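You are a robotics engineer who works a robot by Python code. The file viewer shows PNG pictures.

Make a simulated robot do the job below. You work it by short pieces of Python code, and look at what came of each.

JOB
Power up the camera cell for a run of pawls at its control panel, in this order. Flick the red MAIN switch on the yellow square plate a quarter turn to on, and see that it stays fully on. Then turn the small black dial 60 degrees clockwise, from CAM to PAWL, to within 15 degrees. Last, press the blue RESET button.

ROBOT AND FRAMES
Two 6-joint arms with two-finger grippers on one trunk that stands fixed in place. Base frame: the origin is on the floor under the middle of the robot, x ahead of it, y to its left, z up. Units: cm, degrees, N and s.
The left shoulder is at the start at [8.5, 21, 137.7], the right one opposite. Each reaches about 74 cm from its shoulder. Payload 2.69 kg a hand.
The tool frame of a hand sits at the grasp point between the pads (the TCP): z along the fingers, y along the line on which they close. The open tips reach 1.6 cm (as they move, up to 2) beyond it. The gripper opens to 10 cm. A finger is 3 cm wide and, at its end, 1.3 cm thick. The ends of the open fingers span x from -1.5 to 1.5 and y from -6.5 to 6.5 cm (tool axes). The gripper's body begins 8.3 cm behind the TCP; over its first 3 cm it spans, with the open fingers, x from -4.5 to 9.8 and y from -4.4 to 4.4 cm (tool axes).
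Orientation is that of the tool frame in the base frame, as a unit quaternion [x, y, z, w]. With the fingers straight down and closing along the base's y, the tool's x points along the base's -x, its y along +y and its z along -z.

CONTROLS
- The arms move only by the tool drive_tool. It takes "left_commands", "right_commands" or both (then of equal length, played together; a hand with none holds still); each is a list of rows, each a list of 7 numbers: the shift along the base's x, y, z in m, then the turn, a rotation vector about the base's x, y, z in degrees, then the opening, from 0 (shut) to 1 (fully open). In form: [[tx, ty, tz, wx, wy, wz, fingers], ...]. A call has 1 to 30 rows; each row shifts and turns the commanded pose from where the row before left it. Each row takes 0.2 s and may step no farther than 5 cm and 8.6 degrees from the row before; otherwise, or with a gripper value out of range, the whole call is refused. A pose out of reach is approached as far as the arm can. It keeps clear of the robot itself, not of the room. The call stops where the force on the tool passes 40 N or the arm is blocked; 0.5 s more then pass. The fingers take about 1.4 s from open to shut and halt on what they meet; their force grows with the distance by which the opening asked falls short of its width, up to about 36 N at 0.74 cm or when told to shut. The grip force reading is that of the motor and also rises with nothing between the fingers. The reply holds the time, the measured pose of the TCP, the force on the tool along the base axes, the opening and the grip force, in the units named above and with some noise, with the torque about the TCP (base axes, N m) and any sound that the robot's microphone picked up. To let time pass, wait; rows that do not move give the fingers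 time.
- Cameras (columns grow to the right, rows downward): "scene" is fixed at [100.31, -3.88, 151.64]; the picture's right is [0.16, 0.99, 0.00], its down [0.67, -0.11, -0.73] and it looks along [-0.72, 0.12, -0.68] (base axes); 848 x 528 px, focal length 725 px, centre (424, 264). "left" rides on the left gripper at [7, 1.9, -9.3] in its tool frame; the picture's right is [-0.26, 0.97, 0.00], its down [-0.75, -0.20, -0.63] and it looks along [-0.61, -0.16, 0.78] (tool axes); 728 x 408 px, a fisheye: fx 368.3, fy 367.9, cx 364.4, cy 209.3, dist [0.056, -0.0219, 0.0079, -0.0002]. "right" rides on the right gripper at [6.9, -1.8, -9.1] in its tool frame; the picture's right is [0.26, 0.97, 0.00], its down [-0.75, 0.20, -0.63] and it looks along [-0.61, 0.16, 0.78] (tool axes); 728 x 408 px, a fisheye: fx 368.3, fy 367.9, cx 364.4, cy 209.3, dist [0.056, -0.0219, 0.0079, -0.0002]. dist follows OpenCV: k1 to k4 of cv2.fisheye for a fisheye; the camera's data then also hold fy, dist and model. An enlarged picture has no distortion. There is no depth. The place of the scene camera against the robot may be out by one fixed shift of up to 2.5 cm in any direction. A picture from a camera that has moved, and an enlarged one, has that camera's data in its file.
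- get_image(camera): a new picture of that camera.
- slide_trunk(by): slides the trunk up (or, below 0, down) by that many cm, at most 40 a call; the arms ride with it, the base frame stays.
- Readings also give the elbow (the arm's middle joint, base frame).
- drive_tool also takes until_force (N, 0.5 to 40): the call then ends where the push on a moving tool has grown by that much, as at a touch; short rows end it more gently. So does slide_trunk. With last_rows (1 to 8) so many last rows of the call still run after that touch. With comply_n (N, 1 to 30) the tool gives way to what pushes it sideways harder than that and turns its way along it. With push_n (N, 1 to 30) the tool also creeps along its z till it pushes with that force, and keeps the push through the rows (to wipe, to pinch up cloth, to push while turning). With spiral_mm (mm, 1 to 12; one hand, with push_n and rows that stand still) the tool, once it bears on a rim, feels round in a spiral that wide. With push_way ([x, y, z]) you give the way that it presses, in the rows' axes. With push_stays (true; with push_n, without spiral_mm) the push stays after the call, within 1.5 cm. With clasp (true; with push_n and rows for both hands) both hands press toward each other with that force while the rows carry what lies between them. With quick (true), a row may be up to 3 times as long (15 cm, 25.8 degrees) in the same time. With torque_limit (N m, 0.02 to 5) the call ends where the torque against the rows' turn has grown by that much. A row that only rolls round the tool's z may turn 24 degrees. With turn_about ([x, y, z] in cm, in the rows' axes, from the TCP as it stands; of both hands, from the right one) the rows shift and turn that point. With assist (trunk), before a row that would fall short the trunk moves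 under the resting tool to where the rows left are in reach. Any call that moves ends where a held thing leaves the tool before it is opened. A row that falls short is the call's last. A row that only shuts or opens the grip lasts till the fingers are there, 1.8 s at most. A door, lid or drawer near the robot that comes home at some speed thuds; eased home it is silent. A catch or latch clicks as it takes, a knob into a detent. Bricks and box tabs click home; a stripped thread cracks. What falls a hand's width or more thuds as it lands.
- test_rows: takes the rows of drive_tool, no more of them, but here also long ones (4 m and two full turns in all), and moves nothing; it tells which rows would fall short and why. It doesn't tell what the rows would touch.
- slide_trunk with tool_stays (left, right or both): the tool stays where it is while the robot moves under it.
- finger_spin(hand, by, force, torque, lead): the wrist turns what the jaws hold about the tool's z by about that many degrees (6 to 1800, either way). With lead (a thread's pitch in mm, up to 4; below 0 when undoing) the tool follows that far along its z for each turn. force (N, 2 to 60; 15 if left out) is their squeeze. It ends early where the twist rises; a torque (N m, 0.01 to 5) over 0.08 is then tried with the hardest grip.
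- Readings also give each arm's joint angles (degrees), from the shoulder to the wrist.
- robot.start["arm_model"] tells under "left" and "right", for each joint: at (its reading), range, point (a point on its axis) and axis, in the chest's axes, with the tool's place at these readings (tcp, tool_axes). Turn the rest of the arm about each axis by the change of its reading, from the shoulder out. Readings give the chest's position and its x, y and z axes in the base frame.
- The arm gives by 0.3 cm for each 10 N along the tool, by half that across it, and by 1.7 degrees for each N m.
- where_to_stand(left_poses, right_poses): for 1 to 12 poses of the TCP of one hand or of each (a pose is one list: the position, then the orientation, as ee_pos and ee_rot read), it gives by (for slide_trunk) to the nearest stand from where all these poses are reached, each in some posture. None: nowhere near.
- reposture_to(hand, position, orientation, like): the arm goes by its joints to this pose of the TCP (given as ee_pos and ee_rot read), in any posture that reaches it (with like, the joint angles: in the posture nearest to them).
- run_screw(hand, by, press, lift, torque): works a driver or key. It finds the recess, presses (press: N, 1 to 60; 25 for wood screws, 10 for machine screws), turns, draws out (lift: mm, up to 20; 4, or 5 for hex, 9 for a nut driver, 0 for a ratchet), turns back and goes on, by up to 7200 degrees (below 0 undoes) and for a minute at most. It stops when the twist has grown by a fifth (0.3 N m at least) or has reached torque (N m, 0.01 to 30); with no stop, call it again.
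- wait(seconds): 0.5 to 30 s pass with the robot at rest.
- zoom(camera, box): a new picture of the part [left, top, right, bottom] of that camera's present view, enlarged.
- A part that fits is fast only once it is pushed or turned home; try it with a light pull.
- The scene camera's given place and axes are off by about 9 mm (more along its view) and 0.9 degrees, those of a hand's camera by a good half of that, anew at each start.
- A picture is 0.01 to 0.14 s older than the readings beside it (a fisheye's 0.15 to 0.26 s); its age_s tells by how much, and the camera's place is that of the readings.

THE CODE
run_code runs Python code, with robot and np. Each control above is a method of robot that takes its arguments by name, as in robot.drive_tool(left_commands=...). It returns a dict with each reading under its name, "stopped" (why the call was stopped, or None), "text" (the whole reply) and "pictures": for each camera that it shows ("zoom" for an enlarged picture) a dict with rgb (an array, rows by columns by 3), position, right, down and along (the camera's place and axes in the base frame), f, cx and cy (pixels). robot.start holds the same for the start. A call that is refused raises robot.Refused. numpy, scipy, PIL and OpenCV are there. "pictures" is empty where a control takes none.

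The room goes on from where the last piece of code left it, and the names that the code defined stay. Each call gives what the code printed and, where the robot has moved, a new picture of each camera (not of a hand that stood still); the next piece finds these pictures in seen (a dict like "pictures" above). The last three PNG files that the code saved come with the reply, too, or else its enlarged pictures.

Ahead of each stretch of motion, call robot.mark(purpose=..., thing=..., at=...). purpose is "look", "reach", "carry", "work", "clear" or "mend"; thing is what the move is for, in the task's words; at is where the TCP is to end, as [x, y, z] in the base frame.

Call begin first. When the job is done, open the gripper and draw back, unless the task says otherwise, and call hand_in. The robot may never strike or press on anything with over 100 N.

Request:
begin()

```text
The code runs in /workdir/runs/start0.
time_s: 0.0
left_ee_pos: [56.24, 21.25, 109.36]
left_ee_rot: [0.0, 1.0, 0.0, 0.0]
left_contact_force: [-0.3, -0.7, 0.7]
left_wrist_torque: [-0.05, 0.04, 0.02]
left_opening: 9.98
left_grip_force: 0.0
left_joint angles: [53.9, 7.0, 0.0, 63.9, 12.2, -115.2, 13.6]
left_elbow: [33.06, 20.45, 122.4]
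right_ee_pos: [56.23, -21.27, 109.38]
right_ee_rot: [-0.001, 1.0, 0.001, 0.0]
right_contact_force: [-0.7, 0.2, 0.2]
right_wrist_torque: [0.02, 0.03, 0.01]
right_opening: 9.98
right_grip_force: 0.0
right_joint angles: [53.8, 7.0, 0.0, 63.9, 12.1, -115.2, 13.6]
right_elbow: [33.1, -20.41, 122.12]
trunk travel left (down, up): [-92.7, 1.3]
chest position: [0.06, -0.04, 136.84]
chest axes: [[1.0, 0.0, -0.0002], [0.0, 1.0, 0.0], [0.0002, 0.0, 1.0]]
at 0 s; pictures: scene, right, left
```

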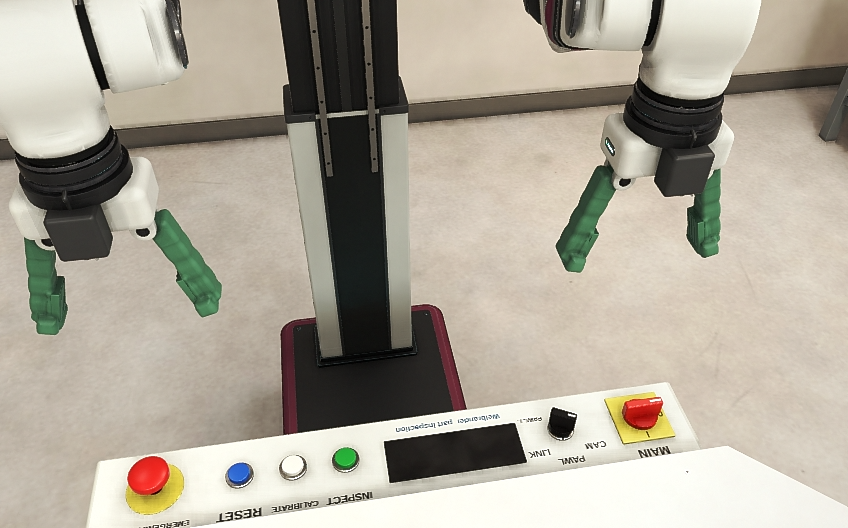

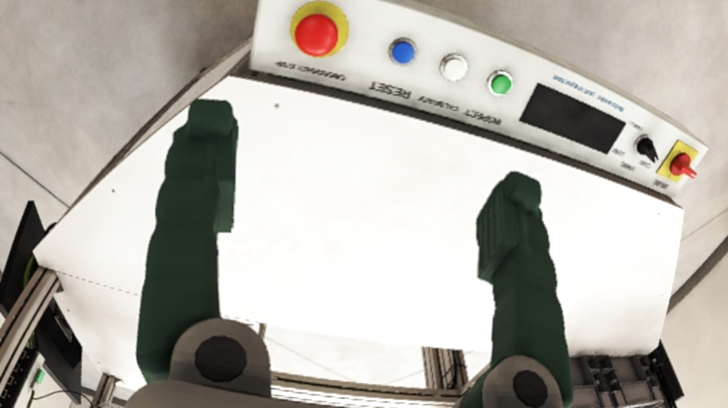

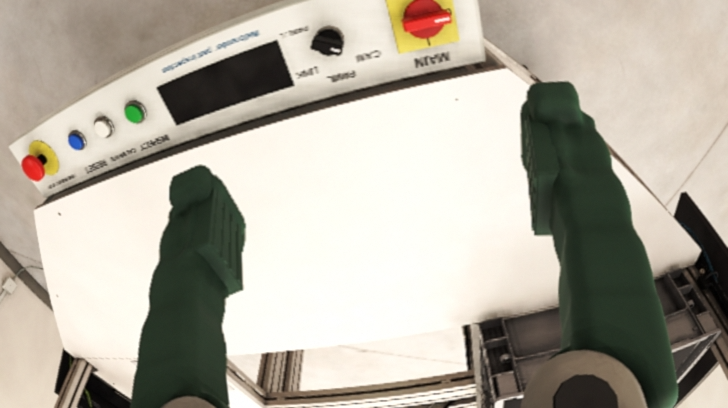

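```python
import numpy as np, cv2
from PIL import Image
print(robot.start.keys())
for k,v in robot.start['pictures'].items():
    print(k,{a:(b if a!='rgb' else b.shape) for a,b in v.items()})
print(robot.start['arm_model'])
z1=robot.zoom(camera='scene',box=[510,370,690,482])
z2=robot.zoom(camera='left',box=[280,0,480,112])
z3=robot.zoom(camera='right',box=[600,110,728,200])
for z in (z1,z2,z3):
    print({a:(b if a!='rgb' else b.shape) for a,b in z['pictures']['zoom'].items()})
```

```text
dict_keys(['stopped', 'text', 'time_s', 'left_ee_pos', 'left_ee_rot', 'left_contact_force', 'left_wrist_torque', 'left_opening', 'left_grip_force', 'left_joint angles', 'left_elbow', 'right_ee_pos', 'right_ee_rot', 'right_contact_force', 'right_wrist_torque', 'right_opening', 'right_grip_force', 'right_joint angles', 'right_elbow', 'trunk travel left (down, up)', 'chest position', 'chest axes', 'pictures', 'arm_model'])
scene {'position': array([100.31,  -3.88, 151.64]), 'right': array([0.1632, 0.9866, 0.    ]), 'down': array([ 0.6692, -0.1107, -0.7348]), 'along': array([-0.7249,  0.1199, -0.6783]), 'f': 725.3, 'cx': 424.0, 'cy': 264.0, 'age_s': 0.046, 'rgb': (528, 848, 3)}
right {'position': array([ 49.57, -23.17, 118.43]), 'right': array([-2.556e-01,  9.668e-01, -2.000e-04]), 'down': array([0.7508, 0.1986, 0.6299]), 'along': array([ 0.6091,  0.161 , -0.7766]), 'f': 368.3, 'cx': 364.4, 'cy': 209.3, 'fy': 367.9, 'dist': array([ 0.056 , -0.0219,  0.0079, -0.0002]), 'model': 'fisheye', 'age_s': 0.208, 'rgb': (408, 728, 3)}
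left {'position': array([ 49.29,  23.12, 118.6 ]), 'right': array([2.575e-01, 9.662e-01, 6.000e-04]), 'down': array([ 0.751 , -0.2005,  0.6292]), 'along': array([ 0.608 , -0.1616, -0.7773]), 'f': 368.3, 'cx': 364.4, 'cy': 209.3, 'fy': 367.9, 'dist': array([ 0.056 , -0.0219,  0.0079, -0.0002]), 'model': 'fisheye', 'age_s': 0.173, 'rgb': (408, 728, 3)}
{'left': {'at': [53.86, 6.97, 0.0, 63.87, 12.15, -115.17, 13.62], 'range': [[-66.0, 170.0], [-23.0, 147.0], [0.0, 0.0], [2.0, 144.0], [-164.0, 164.0], [-115.0, 115.0], [-172.0, 172.0]], 'point': [[6.97, 14.8, 0.01], [8.5, 20.99, 0.75], [15.36, 21.01, -4.48], [32.99, 20.4, -14.58], [40.86, 19.08, -13.81], [56.28, 21.2, -7.0], [56.28, 21.2, -12.5]], 'axis': [[0.0001, -0.9553, -0.2955], [0.5897, -0.2386, 0.7716], [0.0, 0.0, 0.0], [-0.1433, -0.9711, -0.1909], [-0.8794, 0.2134, -0.4255], [-0.2356, -0.9718, -0.0004], [-0.0004, -0.0003, 1.0]], 'slides': [False, False, False, False, False, False, False], 'tcp': [56.28, 21.2, -27.5], 'tool_axes': [[-1.0, 0.0001, -0.0004], [0.0001, 1.0, 0.0003], [0.0004, 0.0003, -1.0]]}, 'right': {'at': [53.85, 6.97, 0.0, 63.88, 12.15, -115.17, 13.62], 'range': [[-66.0, 170.0], [-23.0, 147.0], [0.0, 0.0], [2.0, 144.0], [-164.0, 164.0], [-115.0, 115.0], [-172.0, 172.0]], 'point': [[6.97, -14.8, 0.01], [8.5, -21.0, 0.75], [15.36, -21.01, -4.49], [32.99, -20.4, -14.58], [40.86, -19.09, -13.81], [56.27, -21.2, -7.0], [56.28, -21.2, -12.5]], 'axis': [[-0.0001, -0.9553, 0.2955], [-0.5897, -0.2386, -0.7715], [0.0, 0.0, 0.0], [0.1432, -0.9711, 0.1909], [0.8794, 0.2133, 0.4256], [0.2355, -0.9719, 0.0005], [0.0006, -0.0003, -1.0]], 'slides': [False, False, False, False, False, False, False], 'tcp': [56.29, -21.21, -27.5], 'tool_axes': [[-1.0, -0.0001, -0.0006], [-0.0001, 1.0, -0.0003], [0.0006, -0.0003, -1.0]]}}
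{'position': array([100.31,  -3.88, 151.64]), 'right': array([0.1632, 0.9866, 0.    ]), 'down': array([ 0.6692, -0.1107, -0.7348]), 'along': array([-0.7249,  0.1199, -0.6783]), 'f': 3417.1, 'cx': -405.2, 'cy': -499.2, 'age_s': 0.046, 'rgb': (528, 848, 3)}
{'position': array([ 49.29,  23.12, 118.6 ]), 'right': array([2.575e-01, 9.662e-01, 6.000e-04]), 'down': array([ 0.751 , -0.2005,  0.6292]), 'along': array([ 0.608 , -0.1616, -0.7773]), 'f': 1185.0, 'cx': 304.3, 'cy': 907.9, 'age_s': 0.173, 'rgb': (728, 728, 3)}
{'position': array([ 49.57, -23.17, 118.43]), 'right': array([-2.556e-01,  9.668e-01, -2.000e-04]), 'down': array([0.7508, 0.1986, 0.6299]), 'along': array([ 0.6091,  0.161 , -0.7766]), 'f': 1006.5, 'cx': -730.4, 'cy': 577.7, 'age_s': 0.208, 'rgb': (728, 728, 3)}
at 0 s; pictures: 002_zoom.png, 003_zoom.png, 004_zoom.png
```

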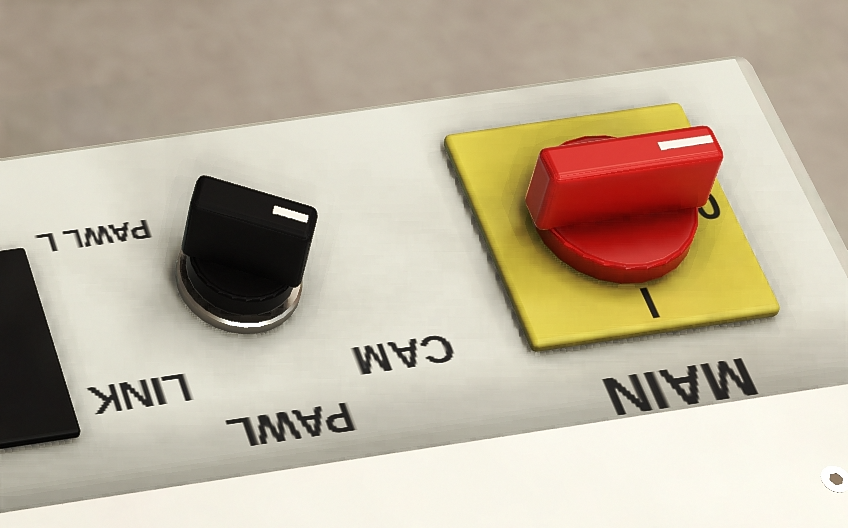

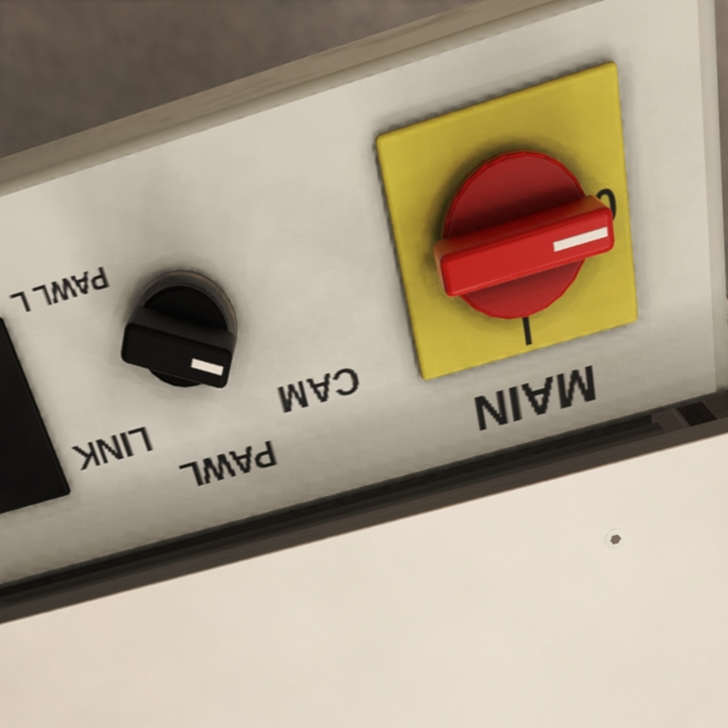

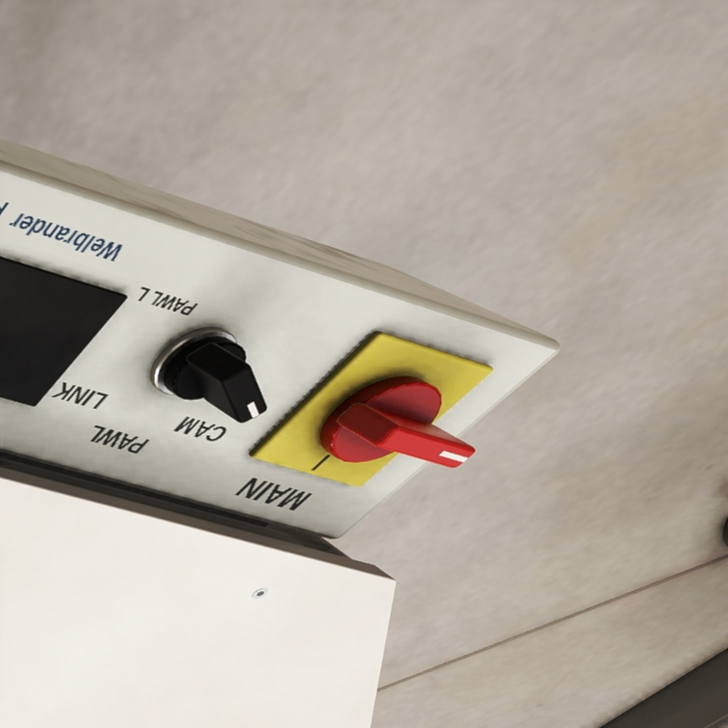

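```python
Z={'s1':z1['pictures']['zoom'],'l1':z2['pictures']['zoom'],'r1':z3['pictures']['zoom']}
Z['s2']=robot.zoom(camera='scene',box=[90,410,400,528])['pictures']['zoom']
Z['r2']=robot.zoom(camera='right',box=[340,10,540,140])['pictures']['zoom']
Z['l2']=robot.zoom(camera='left',box=[0,80,170,220])['pictures']['zoom']
for k in ('s2','r2','l2'):
    print({a:(b if a!='rgb' else b.shape) for a,b in Z[k].items()})
```

```text
{'position': array([100.31,  -3.88, 151.64]), 'right': array([0.1632, 0.9866, 0.    ]), 'down': array([ 0.6692, -0.1107, -0.7348]), 'along': array([-0.7249,  0.1199, -0.6783]), 'f': 1984.1, 'cx': 913.7, 'cy': -194.2, 'age_s': 0.046, 'rgb': (528, 848, 3)}
{'position': array([ 49.57, -23.17, 118.43]), 'right': array([-2.556e-01,  9.668e-01, -2.000e-04]), 'down': array([0.7508, 0.1986, 0.6299]), 'along': array([ 0.6091,  0.161 , -0.7766]), 'f': 1146.7, 'cx': 82.8, 'cy': 839.3, 'age_s': 0.208, 'rgb': (728, 728, 3)}
{'position': array([ 49.29,  23.12, 118.6 ]), 'right': array([2.575e-01, 9.662e-01, 6.000e-04]), 'down': array([ 0.751 , -0.2005,  0.6292]), 'along': array([ 0.608 , -0.1616, -0.7773]), 'f': 793.3, 'cx': 1183.0, 'cy': 557.6, 'age_s': 0.173, 'rgb': (728, 728, 3)}
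at 0 s; pictures: 005_zoom.png, 006_zoom.png, 007_zoom.png
```

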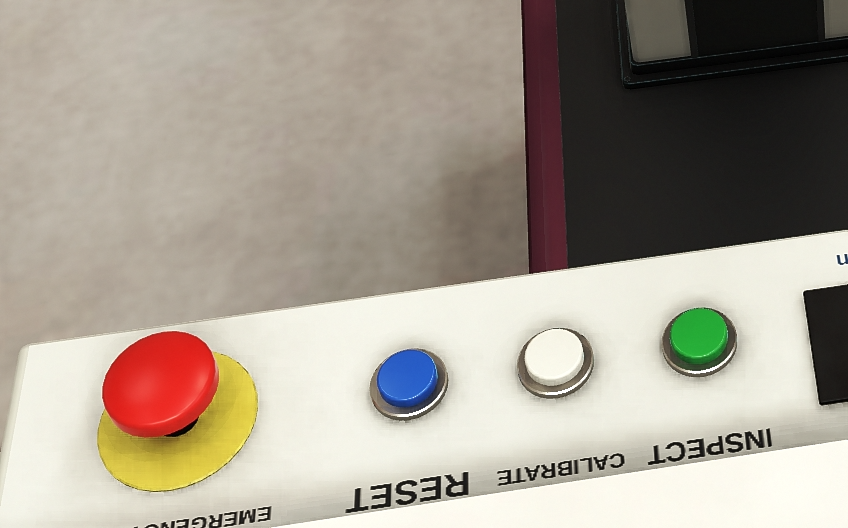

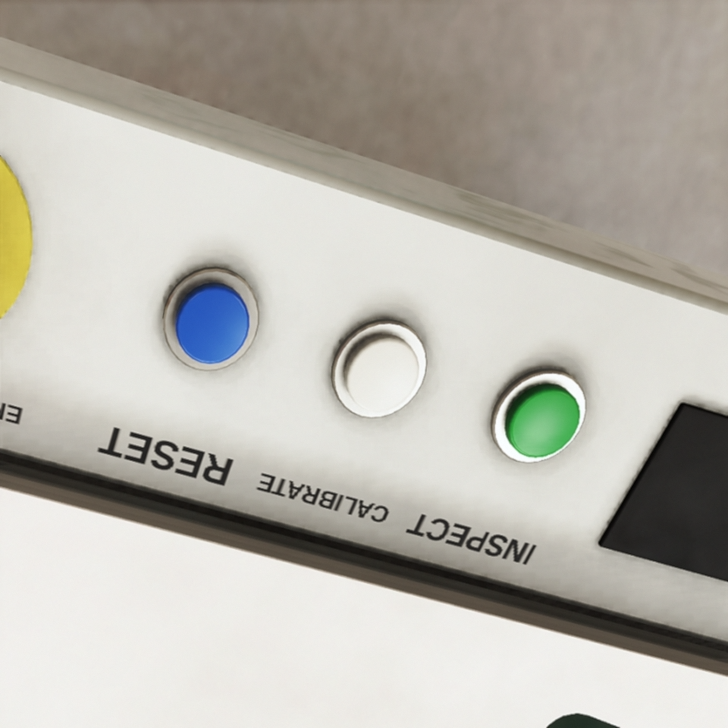

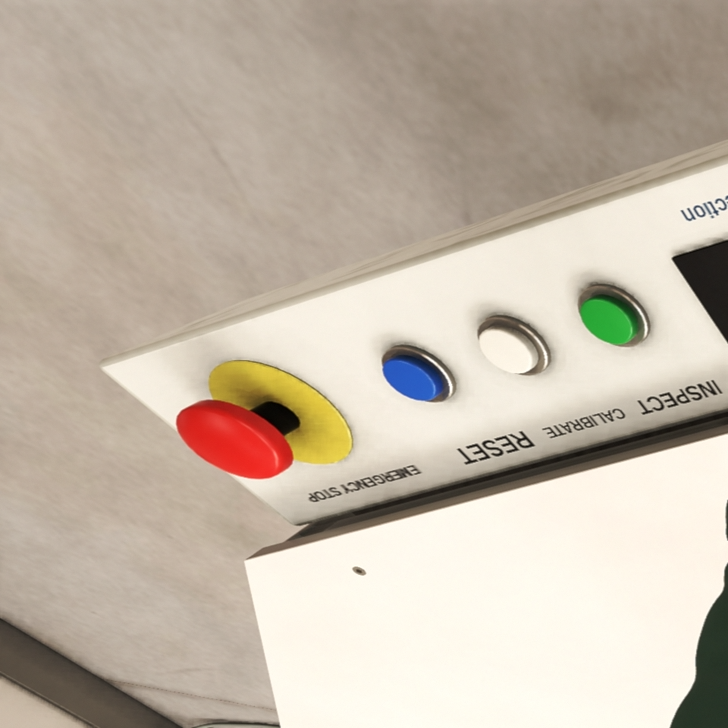

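```python
def ray(c,u,v):
    if c.get('model')=='fisheye':
        K=np.array([[c['f'],0,c['cx']],[0,c['fy'],c['cy']],[0,0,1.]])
        p=cv2.fisheye.undistortPoints(np.array([[[u,v]]],float),K,np.array(c['dist'],float))[0,0]
        x,y=p
    else:
        x=(u-c['cx'])/c['f']; y=(v-c['cy'])/c['f']
    d=x*np.array(c['right'])+y*np.array(c['down'])+np.array(c['along'])
    return np.array(c['position'],float),d/np.linalg.norm(d)
def tri(obs):
    A=np.zeros((3,3));b=np.zeros(3);R=[]
    for c,u,v in obs:
        o,d=ray(c,u,v);M=np.eye(3)-np.outer(d,d);A+=M;b+=M@o;R.append((o,M))
    p=np.linalg.solve(A,b)
    return p,[round(float(np.linalg.norm(M@(p-o))),2) for o,M in R]
def proj(c,p):
    q=np.array(p,float)-np.array(c['position']); q=np.array([q@c['right'],q@c['down'],q@c['along']])
    if c.get('model')=='fisheye':
        K=np.array([[c['f'],0,c['cx']],[0,c['fy'],c['cy']],[0,0,1.]])
        return cv2.fisheye.projectPoints(q.reshape(1,1,3),np.zeros(3),np.zeros(3),K,np.array(c['dist'],float))[0][0,0]
    return np.array([c['cx']+c['f']*q[0]/q[2],c['cy']+c['f']*q[1]/q[2]])
pts={
'plate near-right':{'s1':(445,137),'l1':(377,137),'r1':(378,332)},
'plate near-left':{'s1':(680,103),'l1':(616,62),'r1':(493,367)},
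'plate far-right':{'s1':(533,348),'l1':(424,379),'r1':(250,456)},
'plate far-left':{'s1':(779,311),'l1':(637,320)},
'main mark':{'s1':(686,143),'l1':(581,240),'r1':(453,457)},
'dial mark':{'s1':(291,214),'l1':(207,367),'r1':(253,409)},
'I mark':{'s1':(650,303),'l1':(527,331),'r1':(321,462)},
'screw':{'s1':(835,479),'l1':(615,539),'r1':(260,593)},
'disp far-left':{'s1':(79,435),'l1':(70,493),'r1':(34,405)},
'disp near-left':{'s1':(24,249),'l1':(3,318),'r1':(127,295)},
'blue':{'s2':(407,375),'r2':(213,324),'l2':(409,379)},
'white':{'s2':(554,353),'r2':(384,373),'l2':(506,349)},
'green':{'s2':(699,332),'r2':(545,421),'l2':(606,320)},
'disp near-right':{'s2':(805,291),'r2':(682,403),'l2':(672,256)},
}
P={}
for n,o in pts.items():
    p,r=tri([(Z[k],*uv) for k,uv in o.items()]);P[n]=p
    s=f"{n:18s} all {p.round(2)} {r}"
    oo=[(Z[k],*uv) for k,uv in o.items() if k[0]!='s']
    if len(oo)==2:
        p,r=tri(oo); s+=f"  hands {p.round(2)} {r}"
    print(s)
```

```text
plate near-right   all [54.02 24.13 82.41] [1.41, 0.62, 1.66]  hands [54.46 23.98 81.08] [0.89, 0.89]
plate near-left    all [54.02 30.26 82.29] [1.48, 0.61, 1.72]  hands [54.51 30.38 80.77] [0.91, 0.91]
plate far-right    all [60.04 24.12 82.33] [1.39, 0.5, 1.54]  hands [60.66 24.01 80.94] [0.71, 0.71]
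plate far-left     all [59.44 30.39 83.44] [0.55, 0.55]
main mark          all [57.08 28.51 85.13] [1.46, 0.55, 1.64]  hands [57.67 28.59 83.65] [0.8, 0.8]
dial mark          all [57.41 18.62 85.35] [1.36, 0.52, 1.5]  hands [57.9  18.25 84.2 ] [0.71, 0.71]
I mark             all [59.47 27.19 82.48] [1.44, 0.49, 1.57]  hands [60.11 27.2  81.  ] [0.7, 0.7]
screw              all [65.41 28.73 83.99] [1.46, 0.38, 1.51]  hands [66.3  28.88 82.42] [0.53, 0.53]
disp far-left      all [60.38 13.04 82.53] [1.23, 0.47, 1.34]  hands [60.85 12.57 81.55] [0.61, 0.61]
disp near-left     all [55.38 13.09 82.59] [1.25, 0.54, 1.46]  hands [55.78 12.63 81.57] [0.75, 0.75]
blue               all [ 56.81 -16.81  84.02] [0.51, 0.79, 0.45]  hands [ 56.97 -17.23  83.7 ] [0.54, 0.54]
white              all [ 56.79 -11.36  83.83] [0.67, 0.94, 0.46]  hands [ 57.   -11.86  83.39] [0.58, 0.58]
green              all [56.82 -5.9  83.72] [0.85, 1.07, 0.46]  hands [57.08 -6.48 83.19] [0.6, 0.6]
disp near-right    all [55.31 -1.63 82.98] [0.99, 1.25, 0.53]  hands [55.6  -2.24 82.32] [0.71, 0.71]
at 0 s; pictures: none, as the robot has not moved
```

```python
from scipy.spatial.transform import Rotation as Rot
R0=Rot.from_quat([0,1,0,0])
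def q(yaw): return list((Rot.from_euler('z',yaw,degrees=True)*R0).as_quat())
L=[[57,27.2,92]+q(90),[57,27.2,84]+q(90),[57,27.2,84]+q(45),[57,27.2,84]+q(-3),[57,17.7,84]+q(60),[57,17.7,84]+q(0),[57,17.7,96]+q(0)]
Rr=[[57,-17,84]+q(0),[57,-17,95]+q(0)]
r=robot.where_to_stand(left_poses=L,right_poses=Rr);print(r['text'])
Z['s3']=robot.zoom(camera='scene',box=[540,170,740,295])['pictures']['zoom']
Z['s4']=robot.zoom(camera='scene',box=[15,210,235,347])['pictures']['zoom']
```

```text
by: None
at 0 s; pictures: scene, 009_zoom.png, 010_zoom.png
```

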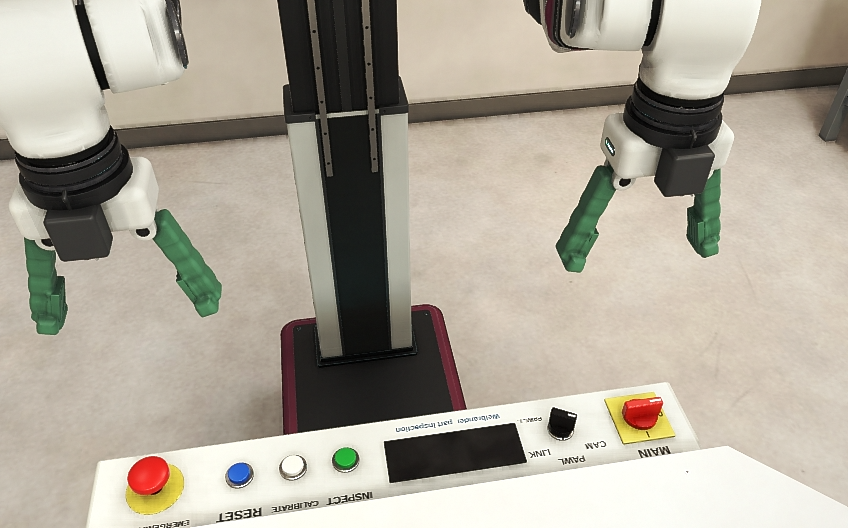

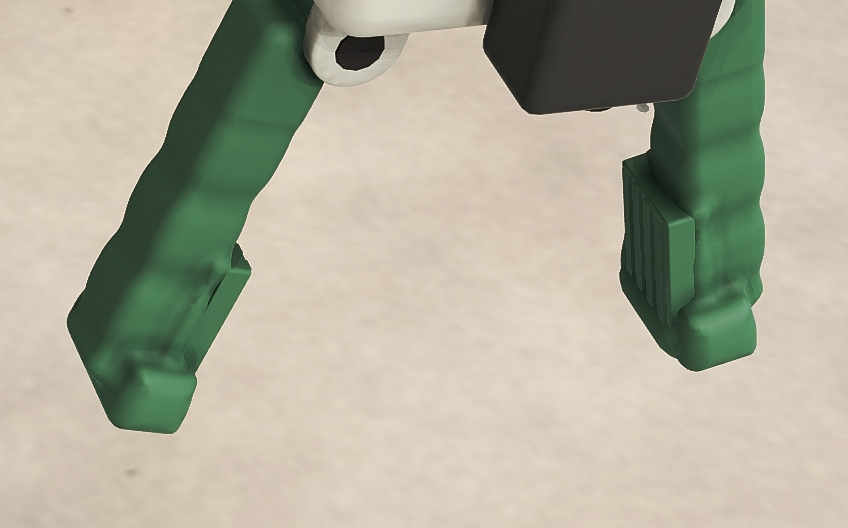

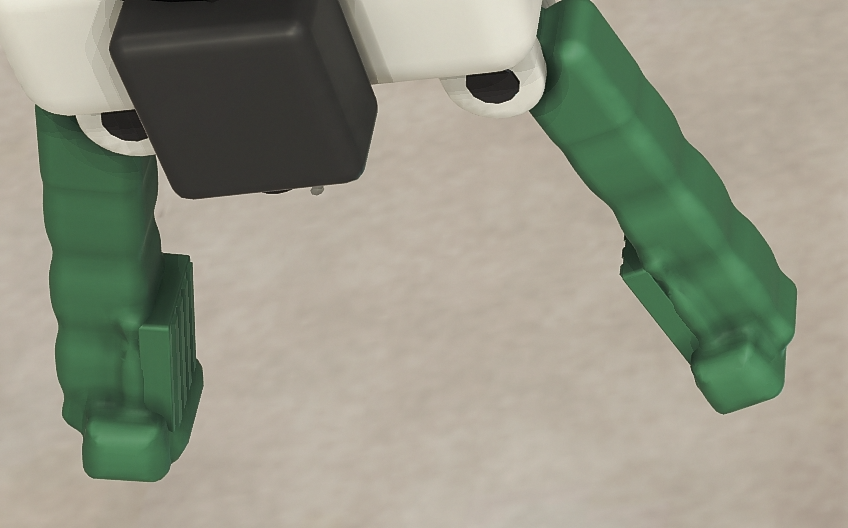

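```python
for p in L:
    print(np.round(p,2), robot.where_to_stand(left_poses=[p])['text'].split('\n')[0])
for p in Rr:
    print(np.round(p,2), robot.where_to_stand(right_poses=[p])['text'].split('\n')[0])
from scipy.optimize import least_squares
AM=robot.start['arm_model']
def fk(hand,j,chest):
    m=AM[hand];T=np.eye(4)
    for i in range(7):
        a=np.array(m['axis'][i]);
        if np.linalg.norm(a)<0.5: continue
        a=a/np.linalg.norm(a);p=np.array(m['point'][i])
        Rm=Rot.from_rotvec(a*np.radians(j[i]-m['at'][i])).as_matrix()
        Ti=np.eye(4);Ti[:3,:3]=Rm;Ti[:3,3]=p-Rm@p;T=T@Ti
    pos=T[:3,:3]@np.array(m['tcp'])+T[:3,3]+np.array(chest)
    Rm=T[:3,:3]@np.array(m['tool_axes']).T
    return pos,Rm
def ik(hand,pos,Rm,chest,j0=None,bounded=False):
    m=AM[hand];idx=[0,1,3,4,5,6]
    j0=np.array(m['at'] if j0 is None else j0,float)
    def f(x):
        j=np.zeros(7);j[idx]=x;p,Rr_=fk(hand,j,chest)
        return np.r_[p-pos,20*Rot.from_matrix(Rr_@Rm.T).as_rotvec()]
    s=least_squares(f,j0[idx]);j=np.zeros(7);j[idx]=s.x
    return j,np.linalg.norm(s.fun)
for dz in (-12,-15,-18,-20,-22,-25,-28):
    print('trunk',dz)
    for pos,yaw in (([57,27.2,92],90),([57,27.2,84],90),([57,17.7,84],60),([57,17.7,90],60)):
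        j,e=ik('left',np.array(pos),Rot.from_quat(q(yaw)).as_matrix(),[0.06,-0.04,136.84+dz]);print('  ',pos,yaw,j.round(1),round(e,2))
```

```text
[57.   27.2  92.   -0.71  0.71  0.    0.  ] by: -20.0
[57.   27.2  84.   -0.71  0.71  0.    0.  ] by: -30.0
[57.   27.2  84.   -0.38  0.92  0.    0.  ] by: -30.0
[5.70e+01 2.72e+01 8.40e+01 3.00e-02 1.00e+00 0.00e+00 0.00e+00] by: -20.0
[57.   17.7  84.   -0.5   0.87  0.    0.  ] by: -30.0
[57.  17.7 84.   0.   1.   0.   0. ] by: -20.0
[57.  17.7 96.   0.   1.   0.   0. ] by: -10.0
[ 57. -17.  84.   0.   1.   0.   0.] by: -30.0
[ 57. -17.  95.   0.   1.   0.   0.] by: -20.0
trunk -12
   [57, 27.2, 92] 90 [  52.1   13.     0.    51.4   15.  -102.1   96.6] 0.0
   [57, 27.2, 84] 90 [ 60.2  10.9   0.   14.9  14.6 -74.   91.5] 0.06
   [57, 17.7, 84] 60 [ 59.2   0.7   0.   21.7   8.5 -77.9  72.5] 0.0
   [57, 17.7, 90] 60 [ 54.    1.3   0.   47.1   7.5 -98.2  74. ] 0.0
trunk -15
   [57, 27.2, 92] 90 [  53.    14.1    0.    56.5   16.1 -108.1   97.7] 0.0
   [57, 27.2, 84] 90 [ 53.   11.6   0.   37.8  13.8 -89.5  94.5] 0.0
   [57, 17.7, 84] 60 [ 54.7   0.9   0.   38.5   7.4 -90.3  73.4] 0.0
   [57, 17.7, 90] 60 [  54.5    1.8    0.    53.1    8.2 -104.8   74.7] 0.0
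trunk -18
   [57, 27.2, 92] 90 [  54.6   15.2    0.    60.2   17.5 -113.4   98.8] 0.0
   [57, 27.2, 84] 90 [ 51.9  12.4   0.   47.   14.3 -97.6  95.8] 0.0
   [57, 17.7, 84] 60 [ 54.    1.3   0.   47.1   7.5 -98.2  74. ] 0.0
   [57, 17.7, 90] 60 [  55.9    2.6    0.    57.6    9.3 -110.5   75.5] 0.0
trunk -20
   [57, 27.2, 92] 90 [  56.    16.     0.    62.1   18.5 -116.6   99.6] 0.0
   [57, 27.2, 84] 90 [  52.1   13.     0.    51.4   15.  -102.1   96.6] 0.0
   [57, 17.7, 84] 60 [  54.2    1.6    0.    51.3    8.  -102.7   74.4] 0.0
   [57, 17.7, 90] 60 [  57.2    3.1    0.    59.9   10.2 -114.    76.1] 0.0
trunk -22
   [57, 27.2, 92] 90 [  57.7   16.8    0.    63.5   19.6 -119.5  100.3] 0.0
   [57, 27.2, 84] 90 [  52.6   13.7    0.    55.    15.7 -106.2   97.3] 0.0
   [57, 17.7, 84] 60 [  54.9    2.1    0.    54.8    8.5 -106.8   74.9] 0.0
   [57, 17.7, 90] 60 [  58.7    3.8    0.    61.8   11.2 -117.3   76.8] 0.0
trunk -25
   [57, 27.2, 92] 90 [  60.4   18.     0.    64.8   21.3 -123.6  101.4] 0.0
   [57, 27.2, 84] 90 [  54.    14.8    0.    59.1   17.  -111.7   98.5] 0.0
   [57, 17.7, 84] 60 [  56.5    2.8    0.    58.8    9.7 -112.3   75.8] 0.0
   [57, 17.7, 90] 60 [  61.3    4.9    0.    63.8   13.  -121.7   77.9] 0.0
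trunk -28
   [57, 27.2, 92] 90 [  63.6   19.3    0.    65.1   22.9 -127.1  102.3] 0.0
   [57, 27.2, 84] 90 [  56.    16.     0.    62.1   18.5 -116.6   99.6] 0.0
   [57, 17.7, 84] 60 [  58.7    3.8    0.    61.8   11.2 -117.3   76.8] 0.0
   [57, 17.7, 90] 60 [  64.3    6.     0.    64.9   15.  -125.7   79.1] 0.0
at 0 s; pictures: scene
```

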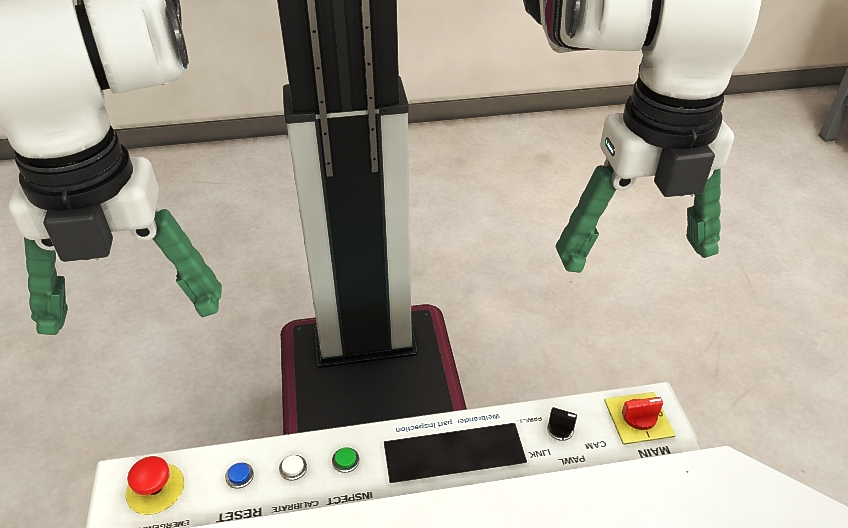

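```python
S0=robot.start
p,r=tri([(Z['s2'],160,378),(Z['l2'],232,441),(S0['pictures']['right'],316,35)]);print('estop top',p,r)
assert p[2]<88.5
robot.mark(purpose='reach',thing='red MAIN switch',at=[56.2,21.2,93.4])
r=robot.slide_trunk(by=-16);print(r['text'])
S1=r
```

```text
estop top [ 56.75883159 -25.16594582  86.19666293] [0.23, 0.43, 0.58]
time_s: 2.5
left_ee_pos: [56.31, 21.18, 93.55]
left_ee_rot: [0.0, 1.0, 0.0, 0.0]
left_contact_force: [0.0, -0.8, -0.4]
left_wrist_torque: [0.03, 0.01, -0.03]
left_opening: 9.98
left_grip_force: 0.0
left_joint angles: [53.8, 7.0, 0.0, 64.0, 12.1, -115.3, 13.6]
left_elbow: [33.05, 20.26, 106.22]
right_ee_pos: [56.29, -21.14, 93.57]
right_ee_rot: [-0.001, 1.0, 0.001, 0.001]
right_contact_force: [0.2, 0.2, -0.5]
right_wrist_torque: [-0.01, -0.02, 0.0]
right_opening: 9.98
right_grip_force: 0.1
right_joint angles: [53.8, 6.9, 0.0, 64.0, 12.1, -115.3, 13.7]
right_elbow: [32.94, -20.37, 106.35]
trunk travel left (down, up): [-76.7, 17.3]
chest position: [-0.03, 0.12, 120.96]
chest axes: [[1.0, 0.0, 0.0003], [0.0, 1.0, 0.0], [-0.0003, 0.0, 1.0]]
at 2 s; pictures: scene, right, left
```

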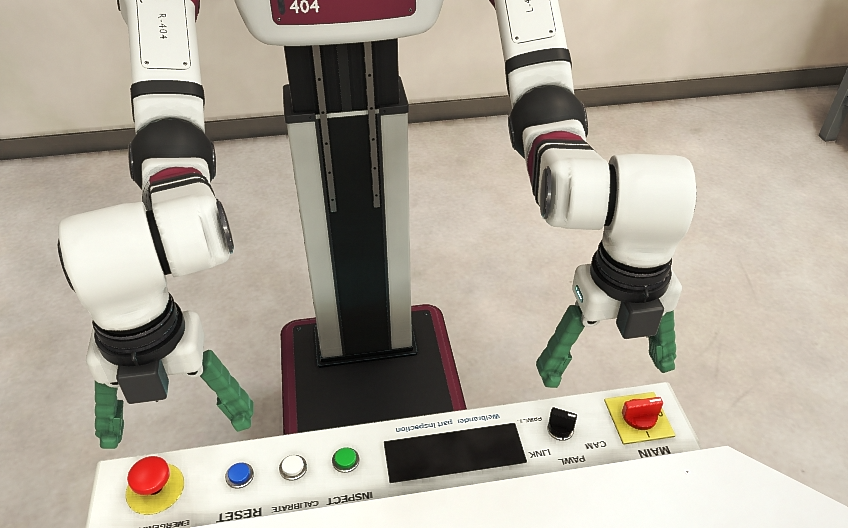

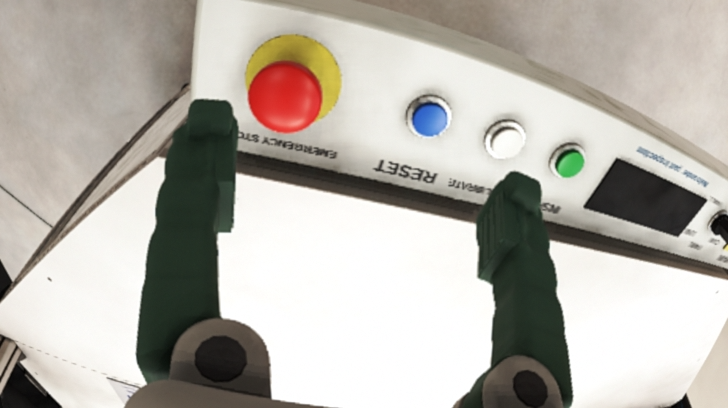

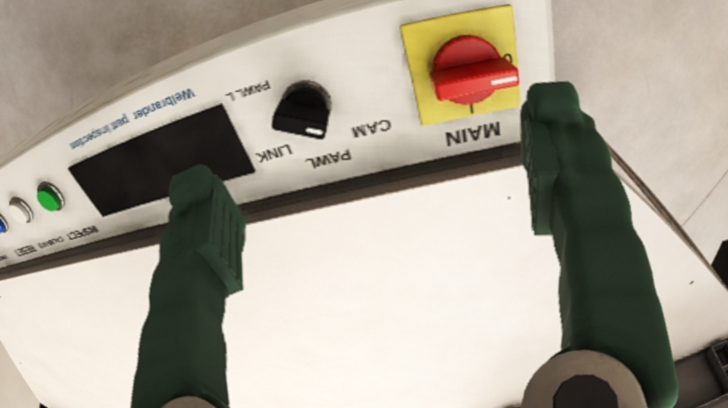

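```python
Z['l3']=robot.zoom(camera='left',box=[385,0,545,160])['pictures']['zoom']
Z['l4']=robot.zoom(camera='left',box=[210,50,400,200])['pictures']['zoom']
Z['r3']=robot.zoom(camera='right',box=[390,60,640,230])['pictures']['zoom']
```

```text
at 2 s; pictures: 024_zoom.png, 025_zoom.png, 026_zoom.png
```

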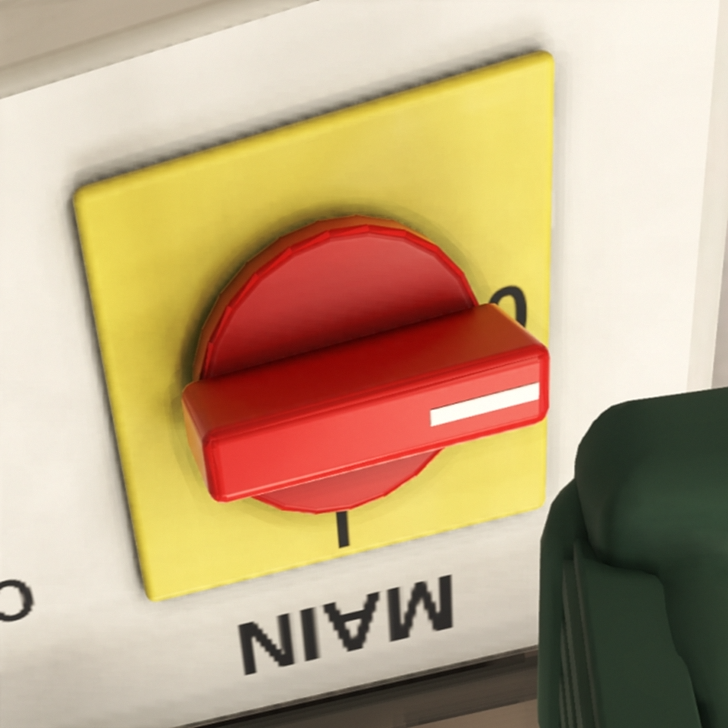

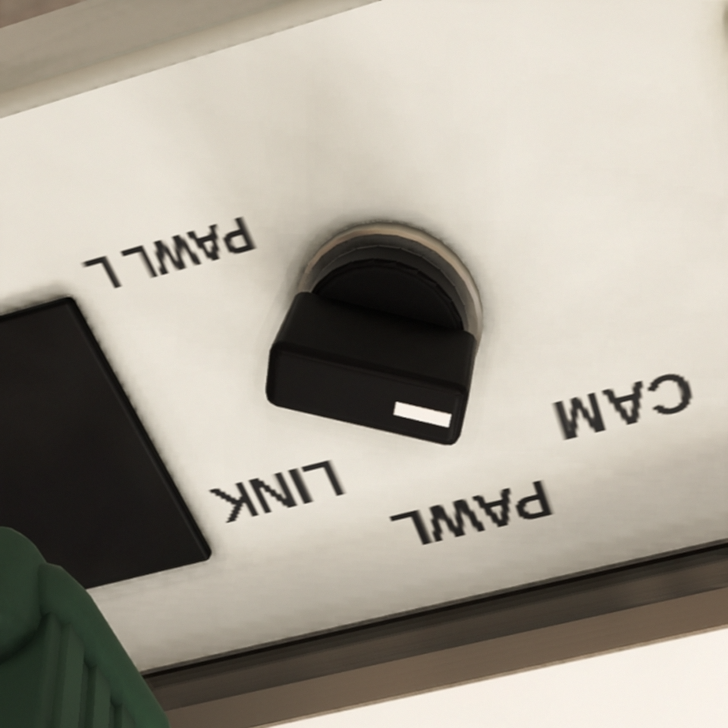

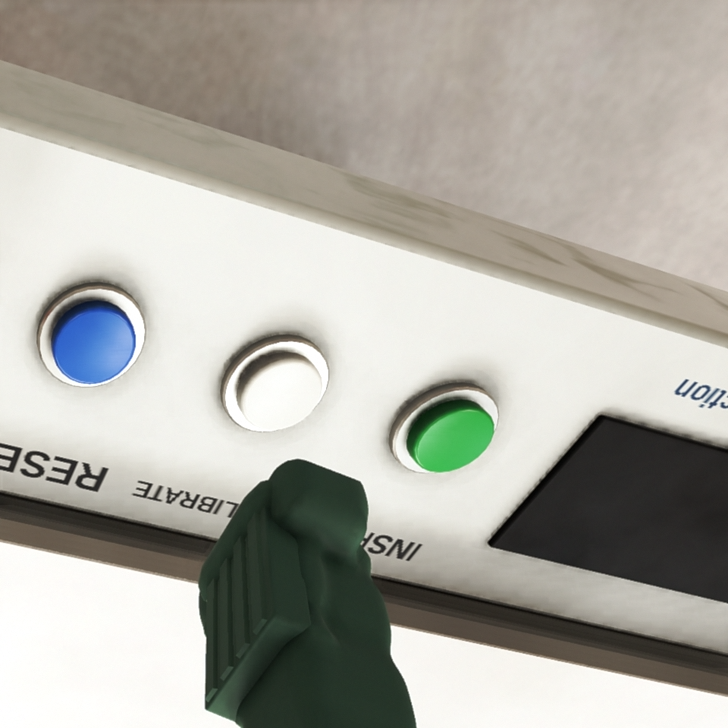

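```python
pts['plate near-right']['l3']=(75,192)
pts['plate near-left']['l3']=(553,51)
pts['plate far-right']['l3']=(149,601)
pts['plate far-left']['l3']=(544,510)
pts['main mark']['l3']=(485,404)
pts['dial mark']['l4']=(422,414)
pts['I end']={'s1':(655,317),'l1':(528,344),'r1':(314,469),'l3':(344,547)}
pts['disp far-left']['l4']=(212,557)
pts['disp near-left']['l4']=(73,297)
pts['blue']['r3']=(94,343)
pts['white']['r3']=(281,391)
pts['green']['r3']=(452,437)
pts['disp near-right']['r3']=(602,415)
pts['disp far-right']={'s2':(819,404),'r2':(599,546),'r3':(489,543)}
Z['l5']=S1['pictures']['left'];Z['r5']=S1['pictures']['right'];Z['l0']=S0['pictures']['left'];Z['r0']=S0['pictures']['right']
pts['screw']['l5']=(509,197.5)
pts['screw2']={'l2':(359,571),'r0':(277,105.5)}
# handle top corners
pts['mh a']={'s1':(543,150),'l1':(441,260),'l3':(207,436)}
pts['mh b']={'s1':(711,127),'l1':(611,211),'l3':(546,346)}
pts['mh c']={'s1':(722,153),'l1':(612,248),'l3':(546,420)}
pts['mh d']={'s1':(553,175),'l1':(449,295),'l3':(219,499)}
pts['dh a']={'s1':(202,176),'l1':(126,323),'l4':(273,343)}
pts['dh b']={'s1':(317,205),'l1':(231,351),'l4':(467,387)}
pts['dh c']={'s1':(311,231),'l1':(225,387),'l4':(455,443)}
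pts['dh d']={'s1':(193,201),'l1':(122,358),'l4':(268,400)}
def corr(c,e):
    M=np.array([c['right'],c['down'],c['along']],float).T
    c2=dict(c);c2['position']=np.array(c['position'])+M@e[:3]
    M2=M@Rot.from_rotvec(np.radians(e[3:])).as_matrix()
    c2['right'],c2['down'],c2['along']=M2.T
    return c2
def ba(pts,extra=None,verbose=True):
    names=list(pts);X0=np.array([tri([(Z[k],*uv) for k,uv in pts[n].items()])[0] for n in names])
    sig={'s':np.array([.6,.6,.9,.55,.55,.55]),'l':np.array([.3,.3,.3,.3,.3,.3]),'r':np.array([.3,.3,.3,.3,.3,.3])}
    def f(x):
        E={'s':x[0:6],'l':x[6:12],'r':x[12:18]};X=x[18:].reshape(-1,3);res=[E[k]/sig[k] for k in 'slr']
        C={k:corr(Z[k],E[k[0]]) for k in Z}
        for n,p in zip(names,X):
            for k,uv in pts[n].items():
                o,d=ray(C[k],*uv);v=p-o
                res.append((v-d*(v@d))/(0.05+0.001*np.linalg.norm(v)))
        if extra: res.append(extra(dict(zip(names,X)),E,C))
        return np.concatenate(res)
    s=least_squares(f,np.r_[np.zeros(18),X0.ravel()],loss='soft_l1')
    E={'s':s.x[0:6],'l':s.x[6:12],'r':s.x[12:18]};X=dict(zip(names,s.x[18:].reshape(-1,3)))
    cov=np.linalg.inv(s.jac.T@s.jac);sd=np.sqrt(np.diag(cov))[18:].reshape(-1,3)
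    if verbose:
        for k in E: print(k,E[k].round(2))
        for n,sdn in zip(names,sd):
            rr=[]
            for k,uv in pts[n].items():
                o,d=ray(corr(Z[k],E[k[0]]),*uv);v=X[n]-o;rr.append(round(float(np.linalg.norm(v-d*(v@d))),2))
            print(f'{n:17s}',X[n].round(2),sdn.round(2),rr)
    return X,E
X,E=ba(pts)
```

```text
Traceback (most recent call last):
  File "code8", line 16, in <module>
    Z['l5']=S1['pictures']['left'];Z['r5']=S1['pictures']['right'];Z['l0']=S0['pictures']['left'];Z['r0']=S0['pictures']['right']
            ~~~~~~~~~~~~~~^^^^^^^^
KeyError: 'left'
at 2 s; pictures: none, as the robot has not moved
```

```python
Z['l5']=robot.get_image(camera='left')['pictures']['left'];Z['r5']=robot.get_image(camera='right')['pictures']['right'];Z['l0']=S0['pictures']['left'];Z['r0']=S0['pictures']['right']
pts['screw']['l5']=(509,197.5)
pts['screw2']={'l2':(359,571),'r0':(277,105.5)}
pts['mh a']={'s1':(543,150),'l1':(441,260),'l3':(207,436)}
pts['mh b']={'s1':(711,127),'l1':(611,211),'l3':(546,346)}
pts['mh c']={'s1':(722,153),'l1':(612,248),'l3':(546,420)}
pts['mh d']={'s1':(553,175),'l1':(449,295),'l3':(219,499)}
pts['dh a']={'s1':(202,176),'l1':(126,323),'l4':(273,343)}
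pts['dh b']={'s1':(317,205),'l1':(231,351),'l4':(467,387)}
pts['dh c']={'s1':(311,231),'l1':(225,387),'l4':(455,443)}
pts['dh d']={'s1':(193,201),'l1':(122,358),'l4':(268,400)}
def corr(c,e):
    M=np.array([c['right'],c['down'],c['along']],float).T
    c2=dict(c);c2['position']=np.array(c['position'])+M@e[:3]
    M2=M@Rot.from_rotvec(np.radians(e[3:])).as_matrix()
    c2['right'],c2['down'],c2['along']=M2.T
    return c2
def ba(pts,extra=None,verbose=True):
    names=list(pts);X0=np.array([tri([(Z[k],*uv) for k,uv in pts[n].items()])[0] for n in names])
    sig={'s':np.array([.6,.6,.9,.55,.55,.55]),'l':np.array([.3,.3,.3,.3,.3,.3]),'r':np.array([.3,.3,.3,.3,.3,.3])}
    def f(x):
        E={'s':x[0:6],'l':x[6:12],'r':x[12:18]};X=x[18:].reshape(-1,3);res=[E[k]/sig[k] for k in 'slr']
        C={k:corr(Z[k],E[k[0]]) for k in Z}
        for n,p in zip(names,X):
            for k,uv in pts[n].items():
                o,d=ray(C[k],*uv);v=p-o
                res.append((v-d*(v@d))/(0.05+0.001*np.linalg.norm(v)))
        if extra: res.append(extra(dict(zip(names,X)),E,C))
        return np.concatenate(res)
    s=least_squares(f,np.r_[np.zeros(18),X0.ravel()])
    E={'s':s.x[0:6],'l':s.x[6:12],'r':s.x[12:18]};X=dict(zip(names,s.x[18:].reshape(-1,3)))
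    cov=np.linalg.inv(s.jac.T@s.jac);sd=np.sqrt(np.diag(cov))[18:].reshape(-1,3)
    if verbose:
        for k in E: print(k,E[k].round(2))
        for n,sdn in zip(names,sd):
            rr=[]
            for k,uv in pts[n].items():
                o,d=ray(corr(Z[k],E[k[0]]),*uv);v=X[n]-o;rr.append(round(float(np.linalg.norm(v-d*(v@d))),2))
            print(f'{n:17s}',X[n].round(2),sdn.round(2),rr)
    return X,E
X,E=ba(pts)
```

```text
s [-0.17  0.53  1.32 -0.43 -0.25  0.13]
l [ 0.26 -0.23  0.88 -0.19 -0.11  0.17]
r [-0.02  0.32 -1.07  0.78  0.84 -0.01]
plate near-right  [53.86 24.05 82.55] [0.23 0.25 0.27] [0.01, 0.03, 0.03, 0.02]
plate near-left   [53.85 30.01 82.58] [0.24 0.26 0.28] [0.01, 0.02, 0.01, 0.01]
plate far-right   [59.84 24.04 82.53] [0.24 0.25 0.26] [0.02, 0.05, 0.02, 0.03]
plate far-left    [59.84 29.98 82.65] [0.25 0.26 0.29] [0.05, 0.05, 0.03]
main mark         [56.86 28.31 85.39] [0.24 0.26 0.26] [0.01, 0.01, 0.06, 0.02]
dial mark         [57.26 18.67 85.4 ] [0.23 0.24 0.25] [0.03, 0.03, 0.03, 0.02]
I mark            [59.25 27.03 82.73] [0.25 0.26 0.27] [0.02, 0.01, 0.02]
screw             [65.09 28.53 84.27] [0.25 0.26 0.25] [0.05, 0.01, 0.05, 0.01]
disp far-left     [60.25 13.2  82.47] [0.23 0.24 0.25] [0.02, 0.03, 0.03, 0.03]
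disp near-left    [55.26 13.25 82.46] [0.23 0.23 0.25] [0.02, 0.04, 0.01, 0.02]
blue              [ 56.79 -16.76  83.06] [0.23 0.22 0.28] [0.02, 0.06, 0.02, 0.04]
white             [ 56.76 -11.2   83.01] [0.23 0.22 0.26] [0.04, 0.06, 0.0, 0.04]
green             [56.77 -5.68 83.05] [0.22 0.22 0.25] [0.01, 0.05, 0.02, 0.04]
disp near-right   [55.21 -1.38 82.42] [0.22 0.23 0.25] [0.02, 0.08, 0.01, 0.05]
I end             [59.61 27.02 82.76] [0.24 0.26 0.26] [0.02, 0.02, 0.03, 0.02]
disp far-right    [60.19 -1.4  82.39] [0.23 0.24 0.26] [0.06, 0.1, 0.08]
screw2            [ 65.04 -27.81  84.34] [0.27 0.26 0.32] [0.03, 0.02]
mh a              [56.41 24.98 85.27] [0.24 0.25 0.29] [0.05, 0.02, 0.01]
mh b              [56.43 29.1  85.21] [0.24 0.26 0.29] [0.05, 0.04, 0.03]
mh c              [57.24 29.03 85.38] [0.25 0.26 0.28] [0.01, 0.02, 0.01]
mh d              [57.2  25.   85.38] [0.24 0.25 0.28] [0.04, 0.01, 0.01]
dh a              [55.76 17.02 85.26] [0.23 0.24 0.27] [0.06, 0.02, 0.02]
dh b              [57.06 19.39 85.33] [0.23 0.24 0.27] [0.0, 0.01, 0.0]
dh c              [57.8  18.98 85.45] [0.24 0.24 0.27] [0.01, 0.02, 0.02]
dh d              [56.49 16.63 85.36] [0.23 0.24 0.27] [0.02, 0.03, 0.02]
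at 2 s; pictures: none, as the robot has not moved
```

```python
def on_vertical(c,uv,xy):
    o,d=ray(c,*uv);t=((np.array(xy)-o[:2])@d[:2])/(d[:2]@d[:2]);return o+t*d
for k,uv,n in (('l3',(183,388),'mh a'),('l3',(490,304),'mh b'),('s1',(538,228),'mh d'),('s1',(708,200),'mh c'),('l4',(299,293),'dh a'),('l4',(476,335),'dh b'),('s1',(303,286),'dh c'),('s1',(183,255),'dh d')):
    print(k,n,on_vertical(corr(Z[k],E[k[0]]),uv,X[n][:2]).round(2))
def pose(r,hand): return np.array(r[hand+'_ee_pos'],float),Rot.from_quat(r[hand+'_ee_rot'])
def yaw_of(r,hand): return np.degrees((pose(r,hand)[1]*R0.inv()).as_rotvec())
def ease(n):
    t=np.arange(n+1)/n
    s=0.5*t+0.5*(3*t**2-2*t**3)
    return s
def rows_to(r,hand,pos,yaw,g0,g1,n,lift=0):
    p0,Ra=pose(r,hand);rv=np.degrees((Rot.from_quat(q(yaw))*Ra.inv()).as_rotvec());s=ease(n)
    rows=[]
    for i in range(n):
        ds=s[i+1]-s[i]
        rows.append([*map(float,(np.array(pos)-p0)*ds/100),*map(float,rv*ds),float(g0+(g1-g0)*min(1,s[i+1]*1.3))])
    return rows
rows=rows_to(S1,'left',[56.85,27.0,90.0],90,1.0,0.36,14)
print(np.abs(np.array(rows)).max(0))
t=robot.test_rows(left_commands=rows);print(t['text'])
```

```text
l3 mh a [56.42 24.96 83.37]
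l3 mh b [56.46 29.06 83.18]
s1 mh d [57.2 25.  83.3]
s1 mh c [57.28 29.08 83.57]
l4 dh a [55.78 17.03 83.49]
l4 dh b [57.06 19.39 83.59]
s1 dh c [57.85 19.08 83.34]
s1 dh d [56.5  16.64 83.21]
[4.80174927e-04 5.17521866e-03 3.15670554e-03 0.00000000e+00
 0.00000000e+00 8.00291545e+00 9.64221574e-01]
every row is in reach
at 2 s; pictures: scene
```

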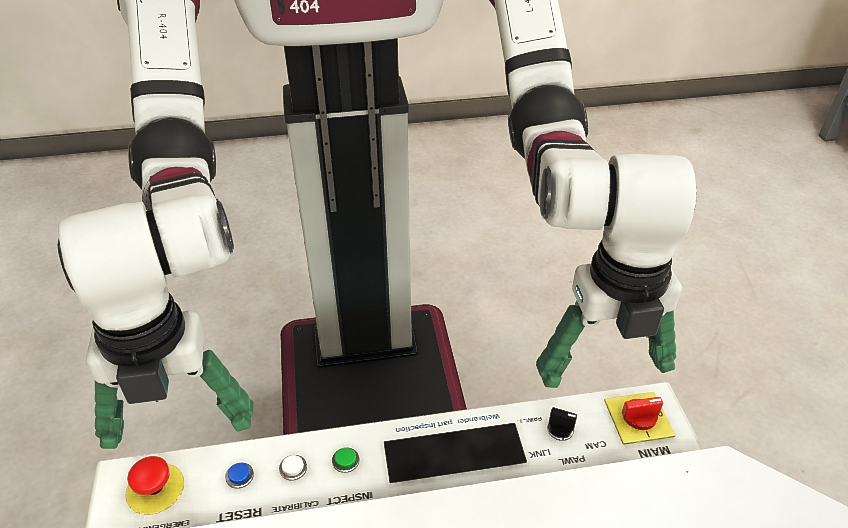

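```python
robot.mark(purpose='reach',thing='red MAIN switch',at=[56.85,27.0,85.7])
S2=robot.drive_tool(left_commands=rows);print(S2['text'])
Z['l6']=robot.get_image(camera='left')['pictures']['left']
u=proj(corr(Z['l6'],E['l']),[56.85,27,84]);print(u)
Z['l7']=robot.zoom(camera='left',box=[int(u[0]-115),max(0,int(u[1]-100)),int(u[0]+115),max(0,int(u[1]-100))+230])['pictures']['zoom']
Z['s5']=robot.zoom(camera='scene',box=[540,330,740,455])['pictures']['zoom']
```

```text
time_s: 5.8
left_ee_pos: [56.92, 26.95, 89.79]
left_ee_rot: [0.708, -0.707, 0.001, -0.001]
left_contact_force: [0.0, 0.3, 0.4]
left_wrist_torque: [0.01, -0.02, 0.03]
left_opening: 3.56
left_grip_force: 0.1
left_joint angles: [52.2, 13.3, 0.0, 55.3, 15.4, -105.9, 97.7]
left_elbow: [33.05, 23.83, 106.66]
right_ee_pos: [56.31, -21.21, 93.42]
right_ee_rot: [-0.001, 1.0, 0.001, 0.0]
right_contact_force: [-0.1, 0.0, 0.2]
right_wrist_torque: [-0.02, 0.01, -0.01]
right_opening: 9.98
right_grip_force: 0.1
right_joint angles: [53.8, 6.9, 0.0, 63.9, 12.1, -115.1, 13.6]
right_elbow: [32.82, -20.32, 106.24]
left joints allow a turn about the tool's z of: [270.0, -70.0]
trunk travel left (down, up): [-76.7, 17.3]
chest position: [0.02, 0.12, 120.96]
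chest axes: [[1.0, 0.0, -0.0002], [0.0, 1.0, 0.0], [0.0002, 0.0, 1.0]]
[362.9275135  121.42583488]
at 6 s; pictures: scene, left, 033_zoom.png, 034_zoom.png
```

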